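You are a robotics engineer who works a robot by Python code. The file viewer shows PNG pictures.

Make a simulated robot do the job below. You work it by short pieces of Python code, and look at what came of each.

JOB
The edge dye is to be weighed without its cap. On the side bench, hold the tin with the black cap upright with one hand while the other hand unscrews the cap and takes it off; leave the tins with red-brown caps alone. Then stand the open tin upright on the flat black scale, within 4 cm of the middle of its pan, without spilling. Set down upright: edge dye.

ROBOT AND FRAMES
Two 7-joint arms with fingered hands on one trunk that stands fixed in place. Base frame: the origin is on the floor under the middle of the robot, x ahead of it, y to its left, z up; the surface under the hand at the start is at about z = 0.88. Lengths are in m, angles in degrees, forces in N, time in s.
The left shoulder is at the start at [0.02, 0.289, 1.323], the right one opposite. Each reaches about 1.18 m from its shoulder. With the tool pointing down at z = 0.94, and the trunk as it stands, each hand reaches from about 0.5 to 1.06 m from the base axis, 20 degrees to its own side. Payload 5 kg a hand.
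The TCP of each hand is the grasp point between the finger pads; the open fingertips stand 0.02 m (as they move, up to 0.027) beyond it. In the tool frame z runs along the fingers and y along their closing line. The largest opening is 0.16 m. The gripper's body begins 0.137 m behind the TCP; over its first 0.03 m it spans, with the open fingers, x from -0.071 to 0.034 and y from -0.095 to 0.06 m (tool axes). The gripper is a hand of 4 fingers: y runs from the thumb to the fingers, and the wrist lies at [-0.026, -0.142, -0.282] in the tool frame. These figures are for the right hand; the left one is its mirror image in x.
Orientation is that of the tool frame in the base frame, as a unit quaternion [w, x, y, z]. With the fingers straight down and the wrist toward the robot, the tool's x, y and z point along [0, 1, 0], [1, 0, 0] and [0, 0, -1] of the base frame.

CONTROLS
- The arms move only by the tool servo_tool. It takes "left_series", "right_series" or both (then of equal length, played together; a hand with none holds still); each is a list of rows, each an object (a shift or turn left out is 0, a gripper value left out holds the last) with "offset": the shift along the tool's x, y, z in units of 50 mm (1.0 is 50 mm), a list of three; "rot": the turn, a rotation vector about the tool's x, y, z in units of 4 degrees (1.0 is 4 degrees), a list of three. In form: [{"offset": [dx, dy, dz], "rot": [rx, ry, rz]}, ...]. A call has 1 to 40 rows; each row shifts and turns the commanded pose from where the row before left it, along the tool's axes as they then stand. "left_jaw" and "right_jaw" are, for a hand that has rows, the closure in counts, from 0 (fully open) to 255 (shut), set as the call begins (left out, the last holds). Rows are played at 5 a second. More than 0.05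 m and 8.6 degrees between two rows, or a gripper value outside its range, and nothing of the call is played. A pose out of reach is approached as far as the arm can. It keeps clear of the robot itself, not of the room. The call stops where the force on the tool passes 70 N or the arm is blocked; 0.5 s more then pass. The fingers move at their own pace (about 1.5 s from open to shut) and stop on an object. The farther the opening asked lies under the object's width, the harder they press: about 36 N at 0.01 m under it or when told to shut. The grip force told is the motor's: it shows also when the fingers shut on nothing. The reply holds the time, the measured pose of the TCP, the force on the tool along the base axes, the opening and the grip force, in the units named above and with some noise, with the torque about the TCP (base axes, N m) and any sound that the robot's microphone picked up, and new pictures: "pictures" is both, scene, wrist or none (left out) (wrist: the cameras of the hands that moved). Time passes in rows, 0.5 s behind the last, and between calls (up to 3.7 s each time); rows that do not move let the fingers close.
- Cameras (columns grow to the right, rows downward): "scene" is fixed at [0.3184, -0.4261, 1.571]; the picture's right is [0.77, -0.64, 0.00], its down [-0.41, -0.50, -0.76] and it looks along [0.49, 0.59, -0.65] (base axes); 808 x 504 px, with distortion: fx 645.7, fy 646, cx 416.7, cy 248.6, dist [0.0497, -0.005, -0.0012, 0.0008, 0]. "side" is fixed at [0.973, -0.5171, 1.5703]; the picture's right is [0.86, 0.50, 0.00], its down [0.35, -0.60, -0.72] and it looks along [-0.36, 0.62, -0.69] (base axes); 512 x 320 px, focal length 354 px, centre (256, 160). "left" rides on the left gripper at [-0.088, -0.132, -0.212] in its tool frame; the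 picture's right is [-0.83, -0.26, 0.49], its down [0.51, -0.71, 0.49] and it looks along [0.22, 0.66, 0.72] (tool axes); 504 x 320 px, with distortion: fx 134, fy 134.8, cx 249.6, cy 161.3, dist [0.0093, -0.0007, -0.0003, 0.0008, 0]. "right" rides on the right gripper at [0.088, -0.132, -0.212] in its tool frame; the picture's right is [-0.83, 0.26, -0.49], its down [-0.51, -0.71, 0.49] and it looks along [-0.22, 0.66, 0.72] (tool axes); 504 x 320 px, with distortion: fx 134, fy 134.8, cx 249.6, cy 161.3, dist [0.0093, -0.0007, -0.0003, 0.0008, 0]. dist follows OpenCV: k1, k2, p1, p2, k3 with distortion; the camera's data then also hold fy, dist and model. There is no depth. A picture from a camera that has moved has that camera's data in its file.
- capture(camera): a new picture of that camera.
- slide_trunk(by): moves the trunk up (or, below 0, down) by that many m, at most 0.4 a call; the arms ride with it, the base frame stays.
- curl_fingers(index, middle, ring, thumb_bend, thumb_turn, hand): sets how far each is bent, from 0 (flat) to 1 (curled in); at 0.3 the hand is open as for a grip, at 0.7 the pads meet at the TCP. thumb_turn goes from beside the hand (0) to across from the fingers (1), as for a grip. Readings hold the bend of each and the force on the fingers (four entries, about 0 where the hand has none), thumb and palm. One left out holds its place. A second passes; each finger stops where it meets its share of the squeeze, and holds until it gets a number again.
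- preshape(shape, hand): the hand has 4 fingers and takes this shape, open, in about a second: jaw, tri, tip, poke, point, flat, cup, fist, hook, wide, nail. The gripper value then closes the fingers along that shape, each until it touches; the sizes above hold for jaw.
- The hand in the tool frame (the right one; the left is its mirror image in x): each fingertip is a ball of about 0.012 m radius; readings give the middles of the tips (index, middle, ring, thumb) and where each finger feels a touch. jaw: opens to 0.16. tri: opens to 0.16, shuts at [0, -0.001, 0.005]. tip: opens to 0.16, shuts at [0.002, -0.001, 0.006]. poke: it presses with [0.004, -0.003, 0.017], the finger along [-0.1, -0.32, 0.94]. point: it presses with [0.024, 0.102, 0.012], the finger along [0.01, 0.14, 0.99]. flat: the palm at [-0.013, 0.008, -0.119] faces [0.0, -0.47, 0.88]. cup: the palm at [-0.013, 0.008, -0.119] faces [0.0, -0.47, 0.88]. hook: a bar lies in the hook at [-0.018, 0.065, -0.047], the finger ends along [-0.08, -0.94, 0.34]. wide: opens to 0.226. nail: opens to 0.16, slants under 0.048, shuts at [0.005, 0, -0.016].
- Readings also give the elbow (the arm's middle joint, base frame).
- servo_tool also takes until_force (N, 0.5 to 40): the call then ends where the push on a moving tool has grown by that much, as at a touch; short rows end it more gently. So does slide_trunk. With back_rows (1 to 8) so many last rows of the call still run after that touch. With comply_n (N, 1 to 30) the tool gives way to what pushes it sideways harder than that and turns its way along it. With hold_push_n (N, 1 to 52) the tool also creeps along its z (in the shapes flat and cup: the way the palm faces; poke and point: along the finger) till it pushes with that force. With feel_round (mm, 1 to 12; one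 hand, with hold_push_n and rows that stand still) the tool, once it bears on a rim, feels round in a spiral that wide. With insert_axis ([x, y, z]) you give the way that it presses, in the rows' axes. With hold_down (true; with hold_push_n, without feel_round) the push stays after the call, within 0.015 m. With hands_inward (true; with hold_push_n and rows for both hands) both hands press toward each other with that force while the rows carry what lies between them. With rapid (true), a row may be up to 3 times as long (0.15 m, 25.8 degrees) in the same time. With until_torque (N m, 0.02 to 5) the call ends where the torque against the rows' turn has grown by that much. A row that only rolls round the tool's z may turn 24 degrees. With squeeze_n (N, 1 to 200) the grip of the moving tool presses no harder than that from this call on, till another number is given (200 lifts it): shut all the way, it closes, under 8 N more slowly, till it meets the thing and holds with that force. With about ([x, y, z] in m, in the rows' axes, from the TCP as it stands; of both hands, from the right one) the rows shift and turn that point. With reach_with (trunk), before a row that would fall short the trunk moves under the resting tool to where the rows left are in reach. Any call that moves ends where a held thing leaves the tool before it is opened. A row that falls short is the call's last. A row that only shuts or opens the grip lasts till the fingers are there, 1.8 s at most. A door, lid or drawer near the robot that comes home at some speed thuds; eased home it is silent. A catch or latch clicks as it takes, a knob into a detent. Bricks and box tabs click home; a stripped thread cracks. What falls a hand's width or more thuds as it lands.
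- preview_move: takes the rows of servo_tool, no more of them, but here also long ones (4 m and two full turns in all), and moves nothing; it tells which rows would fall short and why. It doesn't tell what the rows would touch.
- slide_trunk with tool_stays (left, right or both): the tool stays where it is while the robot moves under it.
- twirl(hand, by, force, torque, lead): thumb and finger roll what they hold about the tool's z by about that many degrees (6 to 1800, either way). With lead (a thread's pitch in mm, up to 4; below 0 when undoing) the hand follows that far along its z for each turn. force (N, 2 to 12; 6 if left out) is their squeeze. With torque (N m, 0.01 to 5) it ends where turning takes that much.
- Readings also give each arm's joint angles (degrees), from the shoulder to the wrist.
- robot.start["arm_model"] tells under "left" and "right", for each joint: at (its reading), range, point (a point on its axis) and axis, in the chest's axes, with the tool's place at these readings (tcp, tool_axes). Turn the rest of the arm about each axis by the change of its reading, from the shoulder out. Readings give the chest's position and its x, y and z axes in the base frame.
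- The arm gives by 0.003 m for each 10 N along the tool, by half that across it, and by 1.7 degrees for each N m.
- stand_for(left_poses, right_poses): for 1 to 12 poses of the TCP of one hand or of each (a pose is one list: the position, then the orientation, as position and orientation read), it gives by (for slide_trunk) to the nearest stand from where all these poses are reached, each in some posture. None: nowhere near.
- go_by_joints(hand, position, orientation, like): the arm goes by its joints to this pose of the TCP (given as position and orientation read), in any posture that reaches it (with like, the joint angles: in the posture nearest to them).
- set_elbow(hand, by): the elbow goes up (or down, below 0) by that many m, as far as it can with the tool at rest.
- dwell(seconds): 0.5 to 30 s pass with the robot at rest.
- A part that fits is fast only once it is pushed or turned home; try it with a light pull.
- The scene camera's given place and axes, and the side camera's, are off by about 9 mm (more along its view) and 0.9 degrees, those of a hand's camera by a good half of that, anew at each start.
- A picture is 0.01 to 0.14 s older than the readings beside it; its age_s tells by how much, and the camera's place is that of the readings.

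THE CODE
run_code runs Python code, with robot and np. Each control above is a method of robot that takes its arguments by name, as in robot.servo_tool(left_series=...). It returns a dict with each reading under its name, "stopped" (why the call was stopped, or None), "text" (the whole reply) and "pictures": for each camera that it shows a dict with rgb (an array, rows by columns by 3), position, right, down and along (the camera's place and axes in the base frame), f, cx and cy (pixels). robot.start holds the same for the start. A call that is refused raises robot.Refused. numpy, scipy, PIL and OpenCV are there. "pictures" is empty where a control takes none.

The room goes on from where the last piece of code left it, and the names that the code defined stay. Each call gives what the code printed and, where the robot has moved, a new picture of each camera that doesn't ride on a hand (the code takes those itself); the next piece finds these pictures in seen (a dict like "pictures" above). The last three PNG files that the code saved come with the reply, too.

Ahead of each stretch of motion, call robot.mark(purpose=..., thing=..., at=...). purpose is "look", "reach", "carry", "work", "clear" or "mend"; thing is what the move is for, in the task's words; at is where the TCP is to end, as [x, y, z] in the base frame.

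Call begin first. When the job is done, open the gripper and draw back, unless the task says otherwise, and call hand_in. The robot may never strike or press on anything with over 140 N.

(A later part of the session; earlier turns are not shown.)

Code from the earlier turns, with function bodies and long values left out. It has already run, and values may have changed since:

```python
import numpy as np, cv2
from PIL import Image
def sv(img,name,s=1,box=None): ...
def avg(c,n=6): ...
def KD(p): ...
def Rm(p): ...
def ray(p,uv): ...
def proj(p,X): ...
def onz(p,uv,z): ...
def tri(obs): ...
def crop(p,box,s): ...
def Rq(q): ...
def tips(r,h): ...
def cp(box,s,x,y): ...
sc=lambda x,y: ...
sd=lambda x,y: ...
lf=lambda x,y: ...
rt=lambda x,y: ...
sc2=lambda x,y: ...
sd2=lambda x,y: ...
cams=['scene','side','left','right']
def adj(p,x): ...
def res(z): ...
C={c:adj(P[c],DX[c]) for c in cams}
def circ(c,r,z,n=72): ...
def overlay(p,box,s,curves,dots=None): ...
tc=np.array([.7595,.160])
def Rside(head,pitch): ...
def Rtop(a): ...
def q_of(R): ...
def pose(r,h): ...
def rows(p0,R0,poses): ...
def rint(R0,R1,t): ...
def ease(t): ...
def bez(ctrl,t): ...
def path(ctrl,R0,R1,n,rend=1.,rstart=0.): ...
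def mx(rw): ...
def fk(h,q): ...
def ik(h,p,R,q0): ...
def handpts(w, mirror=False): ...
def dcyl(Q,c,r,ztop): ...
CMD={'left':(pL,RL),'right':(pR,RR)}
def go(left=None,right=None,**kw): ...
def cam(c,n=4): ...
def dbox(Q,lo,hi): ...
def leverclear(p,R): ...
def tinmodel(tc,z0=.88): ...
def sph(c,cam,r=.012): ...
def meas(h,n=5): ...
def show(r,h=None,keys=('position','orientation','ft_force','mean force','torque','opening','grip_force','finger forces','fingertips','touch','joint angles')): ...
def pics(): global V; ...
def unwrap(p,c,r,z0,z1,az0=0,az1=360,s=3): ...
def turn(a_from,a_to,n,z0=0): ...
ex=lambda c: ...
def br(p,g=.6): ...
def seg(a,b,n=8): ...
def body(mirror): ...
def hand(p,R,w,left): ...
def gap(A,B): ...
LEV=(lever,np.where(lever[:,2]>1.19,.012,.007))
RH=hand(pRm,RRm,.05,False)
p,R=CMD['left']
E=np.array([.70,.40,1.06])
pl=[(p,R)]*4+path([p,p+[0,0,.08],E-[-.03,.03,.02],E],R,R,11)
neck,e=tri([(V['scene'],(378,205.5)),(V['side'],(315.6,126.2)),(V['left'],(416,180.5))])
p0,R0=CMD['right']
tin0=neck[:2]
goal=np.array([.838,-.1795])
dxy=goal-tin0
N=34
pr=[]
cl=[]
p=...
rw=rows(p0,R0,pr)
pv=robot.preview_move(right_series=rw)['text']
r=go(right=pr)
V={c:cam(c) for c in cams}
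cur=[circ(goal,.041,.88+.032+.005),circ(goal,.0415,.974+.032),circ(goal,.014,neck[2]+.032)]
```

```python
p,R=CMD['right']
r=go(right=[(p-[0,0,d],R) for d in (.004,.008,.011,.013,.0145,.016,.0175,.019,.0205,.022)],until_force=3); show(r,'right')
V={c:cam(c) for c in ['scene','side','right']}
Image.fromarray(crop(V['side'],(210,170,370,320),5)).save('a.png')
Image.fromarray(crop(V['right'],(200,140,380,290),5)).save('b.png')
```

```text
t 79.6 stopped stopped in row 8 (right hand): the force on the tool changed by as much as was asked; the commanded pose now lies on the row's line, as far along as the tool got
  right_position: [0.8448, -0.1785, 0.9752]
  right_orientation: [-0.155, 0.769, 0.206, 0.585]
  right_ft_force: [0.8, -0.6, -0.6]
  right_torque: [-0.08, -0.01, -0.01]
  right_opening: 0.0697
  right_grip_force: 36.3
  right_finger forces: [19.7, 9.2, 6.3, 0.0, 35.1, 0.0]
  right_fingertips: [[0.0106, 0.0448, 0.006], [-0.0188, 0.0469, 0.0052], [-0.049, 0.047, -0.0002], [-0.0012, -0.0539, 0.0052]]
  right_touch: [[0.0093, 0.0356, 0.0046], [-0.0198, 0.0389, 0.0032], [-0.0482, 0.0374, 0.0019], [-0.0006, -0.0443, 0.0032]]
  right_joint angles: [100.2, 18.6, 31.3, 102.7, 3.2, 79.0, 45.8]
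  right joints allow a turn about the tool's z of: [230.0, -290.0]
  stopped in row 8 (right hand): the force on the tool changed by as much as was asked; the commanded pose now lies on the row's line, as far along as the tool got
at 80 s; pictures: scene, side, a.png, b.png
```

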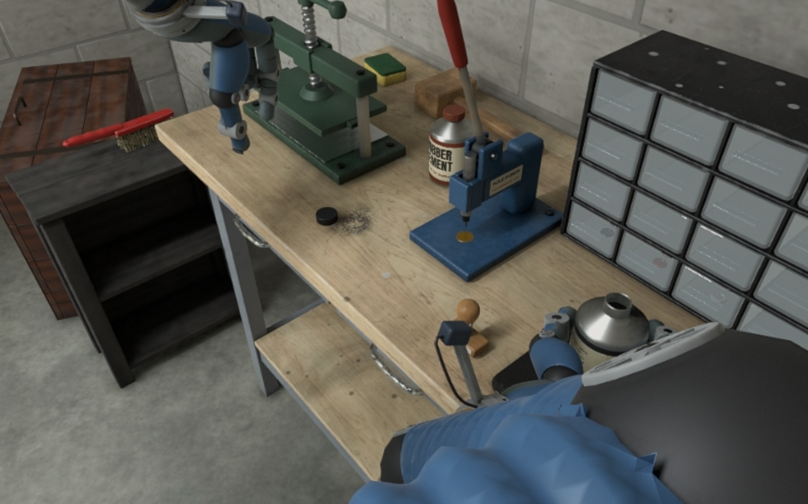

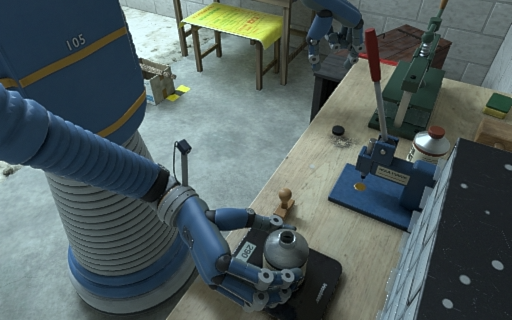

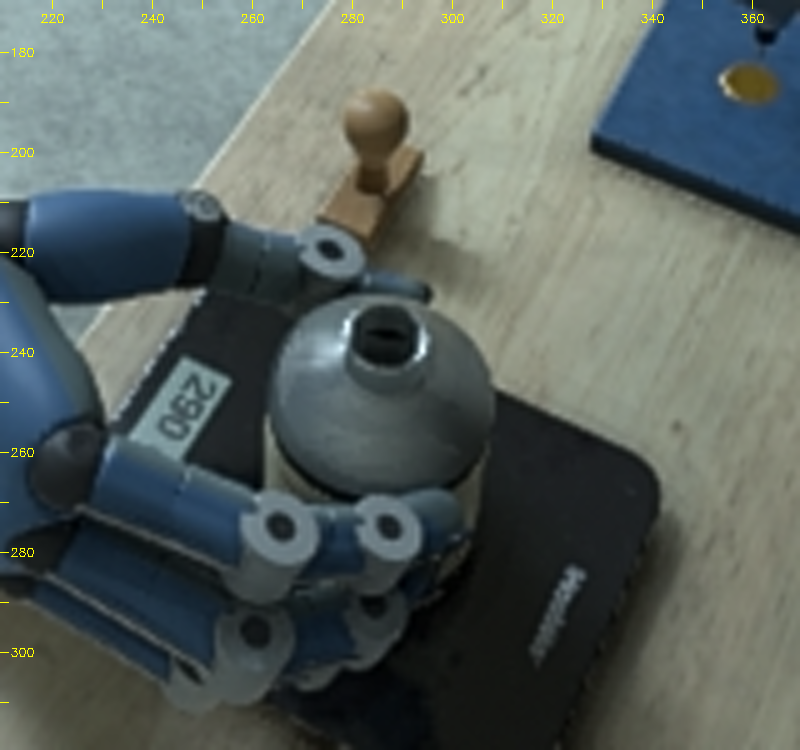

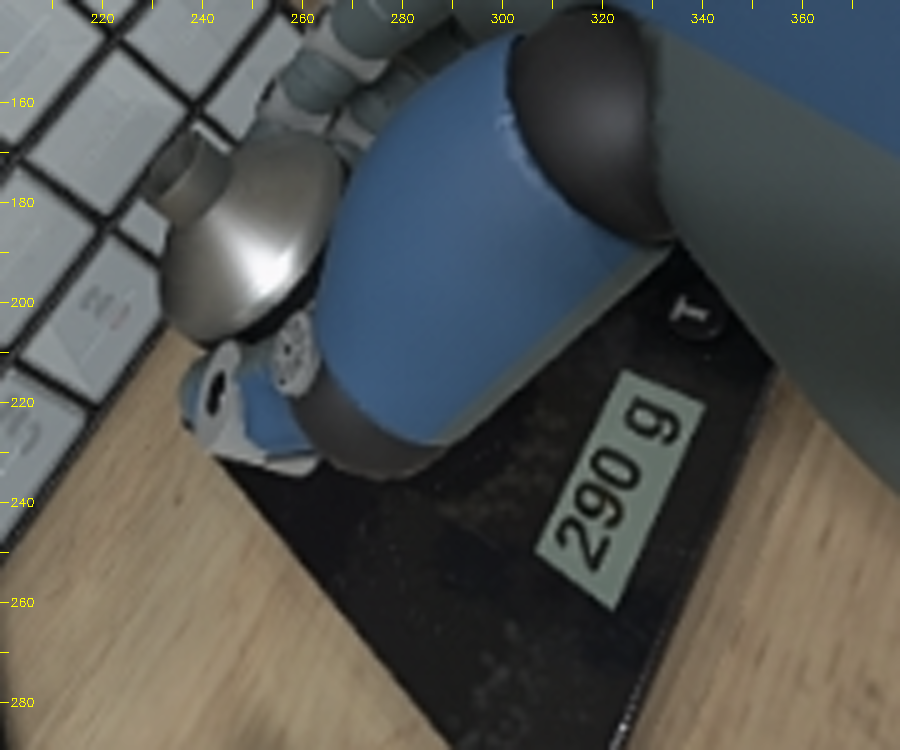

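```python
p,R=CMD['right']
E=p-.19*R[:,2]+[0,0,.05]
robot.mark(purpose='clear',thing='open edge dye tin',at=E.tolist())
pr=[(p,R)]*6+path([p,p-.10*R[:,2],E-.02*np.array([0,0,1]),E],R,R,13)
print(robot.preview_move(right_series=rows(p,R,pr))['text'])
r=go(right=pr,right_jaw=0); show(r)
V={c:cam(c) for c in cams}
Image.fromarray(crop(V['side'],(200,170,370,320),5)).save('a.png')
sv(np.vstack([V['left']['rgb'],V['right']['rgb']]),'b.png',2)
Image.fromarray(crop(V['scene'],(420,240,720,490),4)).save('c.png')
```

```text
every row is in reach
right fingertips at the last pose, as now bent (base frame): [[0.716, -0.306, 1.084], [0.709, -0.312, 1.056], [0.698, -0.318, 1.028], [0.663, -0.222, 1.073]]
t 86.1 stopped None
  left_position: [0.6993, 0.3966, 1.0583]
  left_orientation: [0.001, 0.46, 0.888, 0.001]
  left_ft_force: [-0.1, 0.0, -0.2]
  left_torque: [-0.03, 0.0, -0.03]
  left_opening: 0.0637
  left_grip_force: 0.1
  left_finger forces: [0.0, 0.1, 0.1, 0.0, 0.0, 0.0]
  left_fingertips: [[0.0005, 0.0455, 0.0061], [0.0167, -0.0062, -0.0748], [0.0449, -0.0108, -0.0874], [-0.0009, -0.0467, 0.0055]]
  left_joint angles: [144.8, 16.2, 5.9, 111.9, -98.1, -31.7, 114.0]
  right_position: [0.6855, -0.2708, 1.0756]
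  right_orientation: [-0.157, 0.766, 0.205, 0.588]
  right_ft_force: [-0.5, -0.6, 0.1]
  right_torque: [-0.01, -0.02, -0.05]
  right_opening: 0.1599
  right_grip_force: 0.0
  right_finger forces: [0.0, 0.1, 0.0, 0.0, 0.0, 0.0]
  right_fingertips: [[0.0109, 0.0922, 0.0052], [-0.0205, 0.0929, 0.0068], [-0.049, 0.093, 0.0003], [0.0002, -0.0939, 0.0027]]
  right_joint angles: [116.2, 33.8, 20.8, 134.5, -4.9, 91.3, 45.4]
  right joints allow a turn about the tool's z of: [170.0, -290.0]
at 86 s; pictures: scene, side, a.png, b.png, c.png
```

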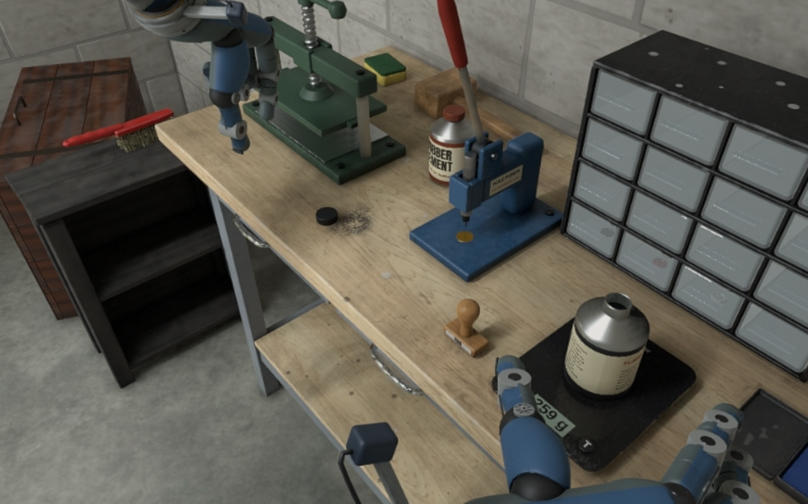

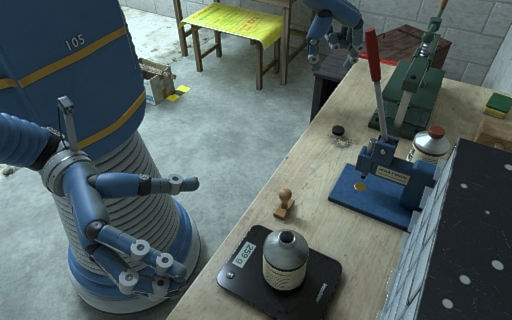

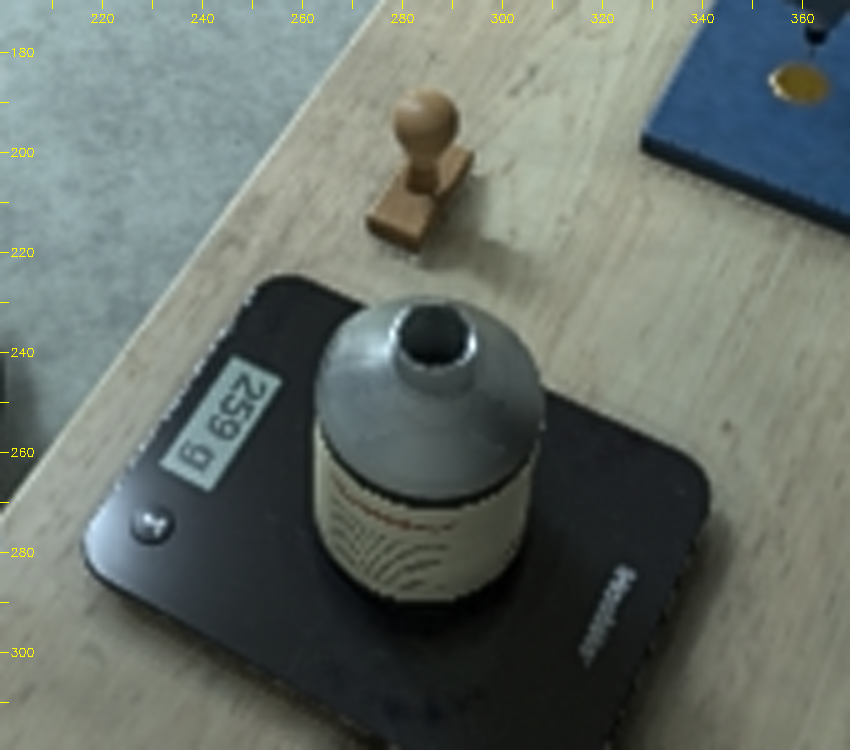

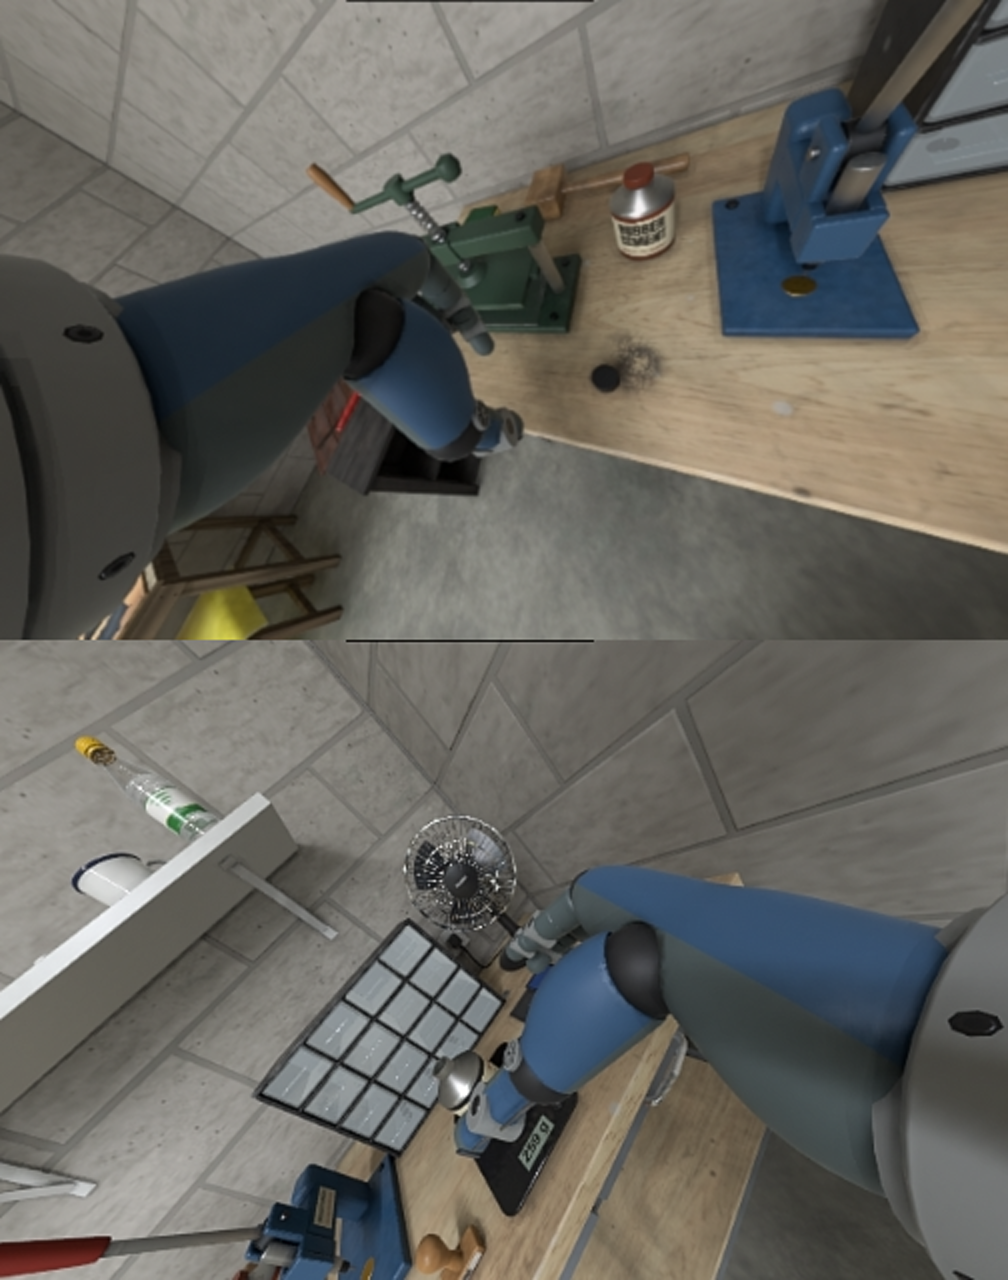

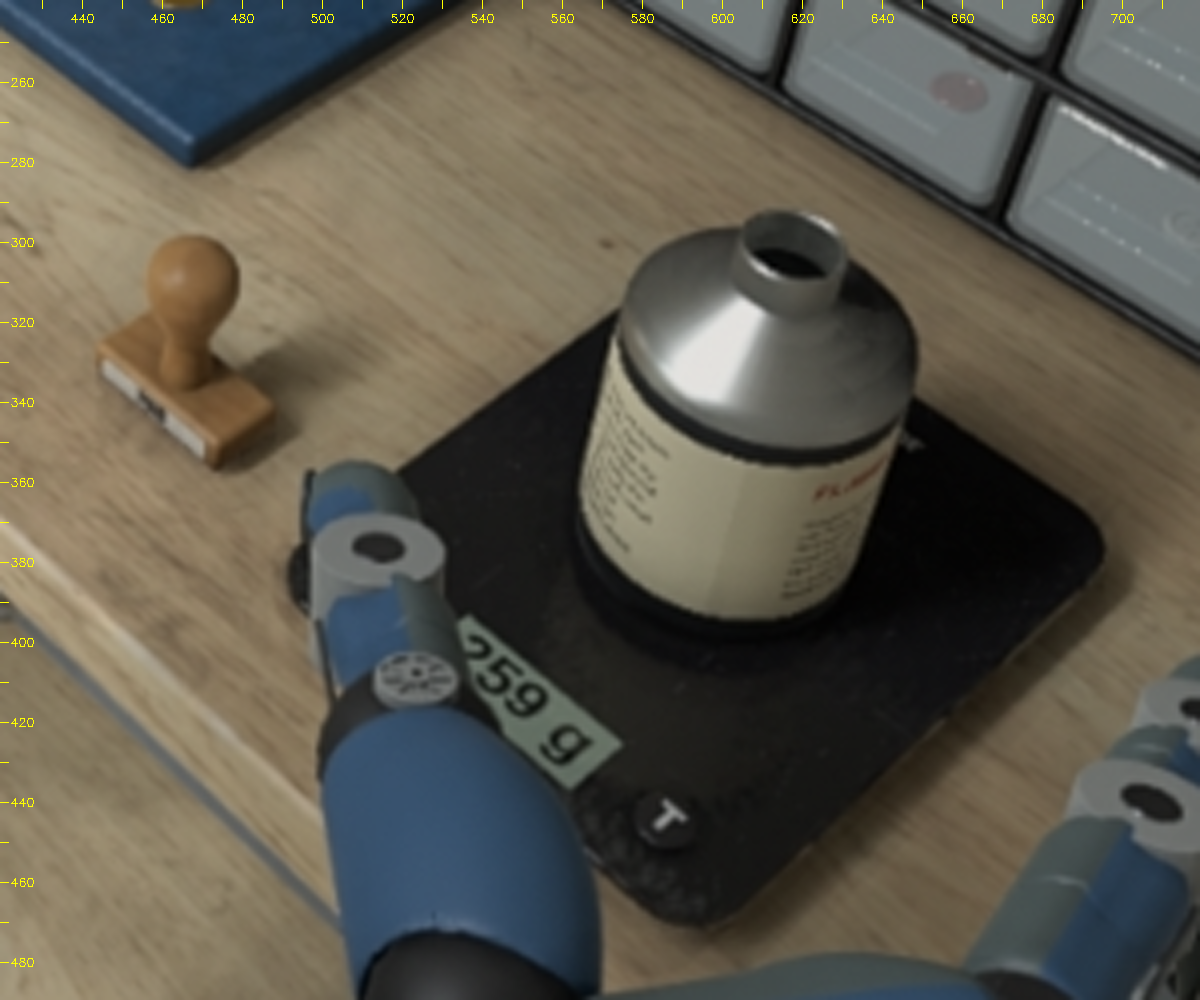

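```python
n2,e=tri([(V['scene'],cp((420,240),4,794,246)),(V['side'],cp((200,170),5,436,333))]); print('neck',n2,e,'offset from pan middle',np.linalg.norm(n2[:2]-[.831,-.1795]))
print('pale spot',onz(V['scene'],(386.5,275),.882),'tin stood at',tc)
cur=[circ(n2,.041,.899+.004),circ(n2,.0415,.993),circ(n2,.014,n2[2])]
Image.fromarray(np.hstack([overlay(V['scene'],(540,275,680,415),5,cur),overlay(V['side'],(250,215,320,285+0),10,cur)])).save('a.png')
Image.fromarray(np.hstack([crop(C['scene'],(290,90,570,370),3),crop(V['scene'],(290,90,570,370),3)])).save('b.png')
```

```text
neck [ 0.8385 -0.1782  1.0316] [0.0005, 0.0005] offset from pan middle 0.00764384699959065
pale spot [0.7607 0.1545 0.882 ] tin stood at [0.7595 0.16  ]
at 86 s; pictures: a.png, b.png
```

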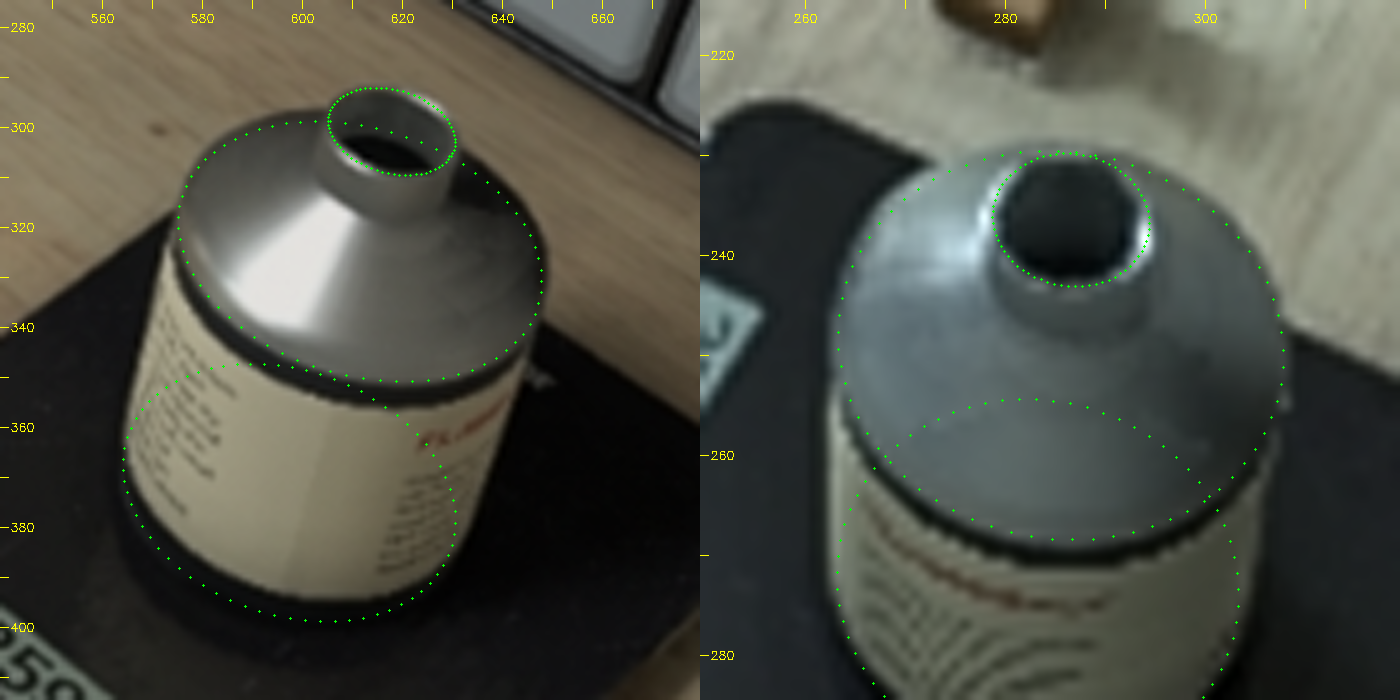

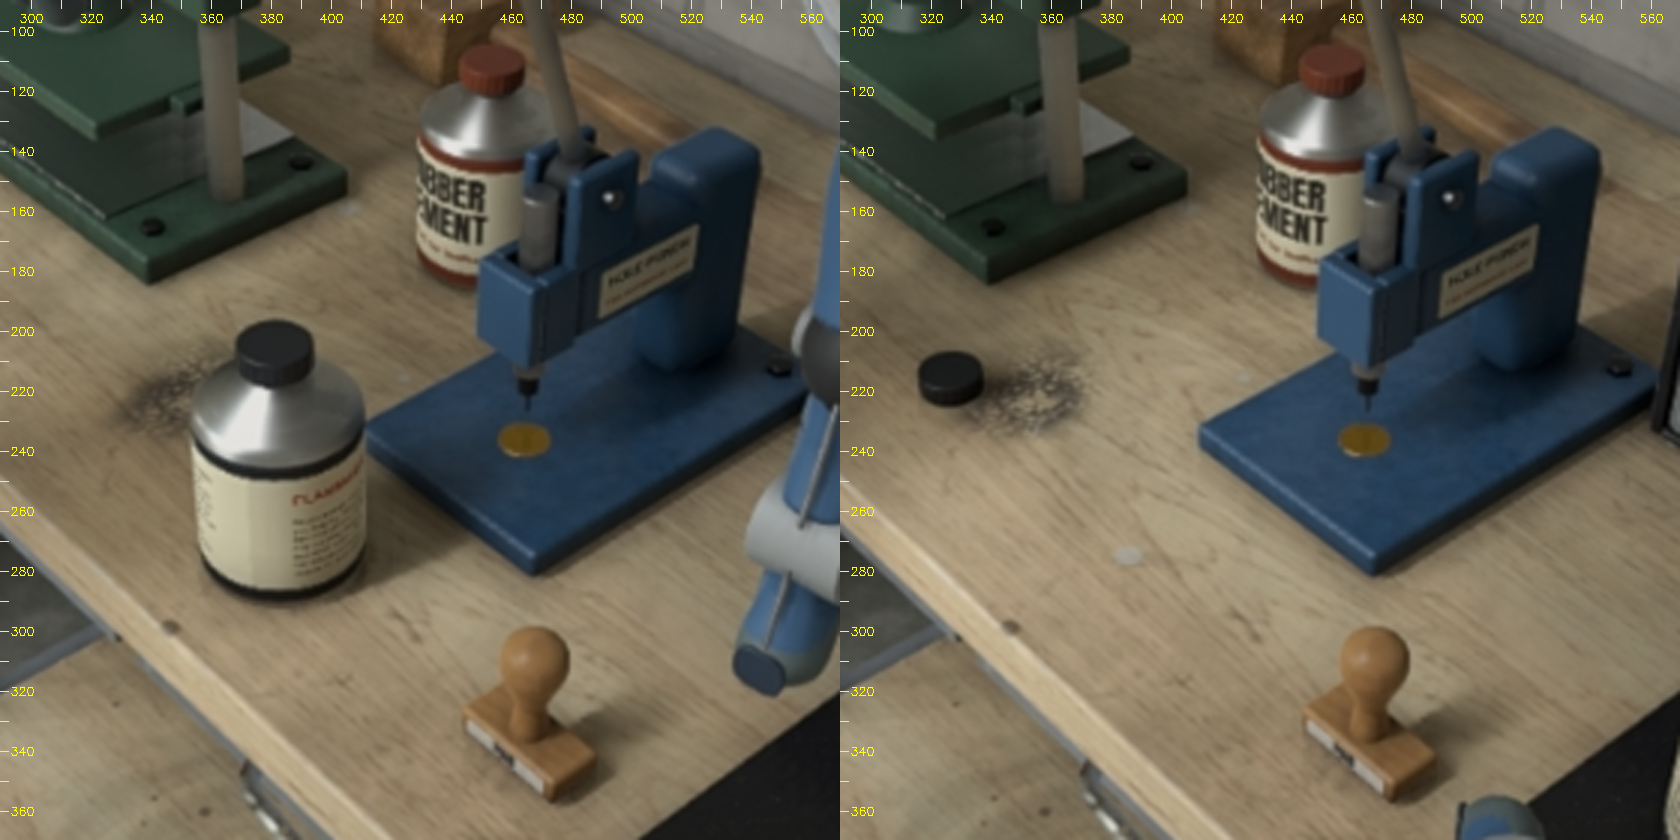

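Request:
hand_in()

```text
Handed in.
```

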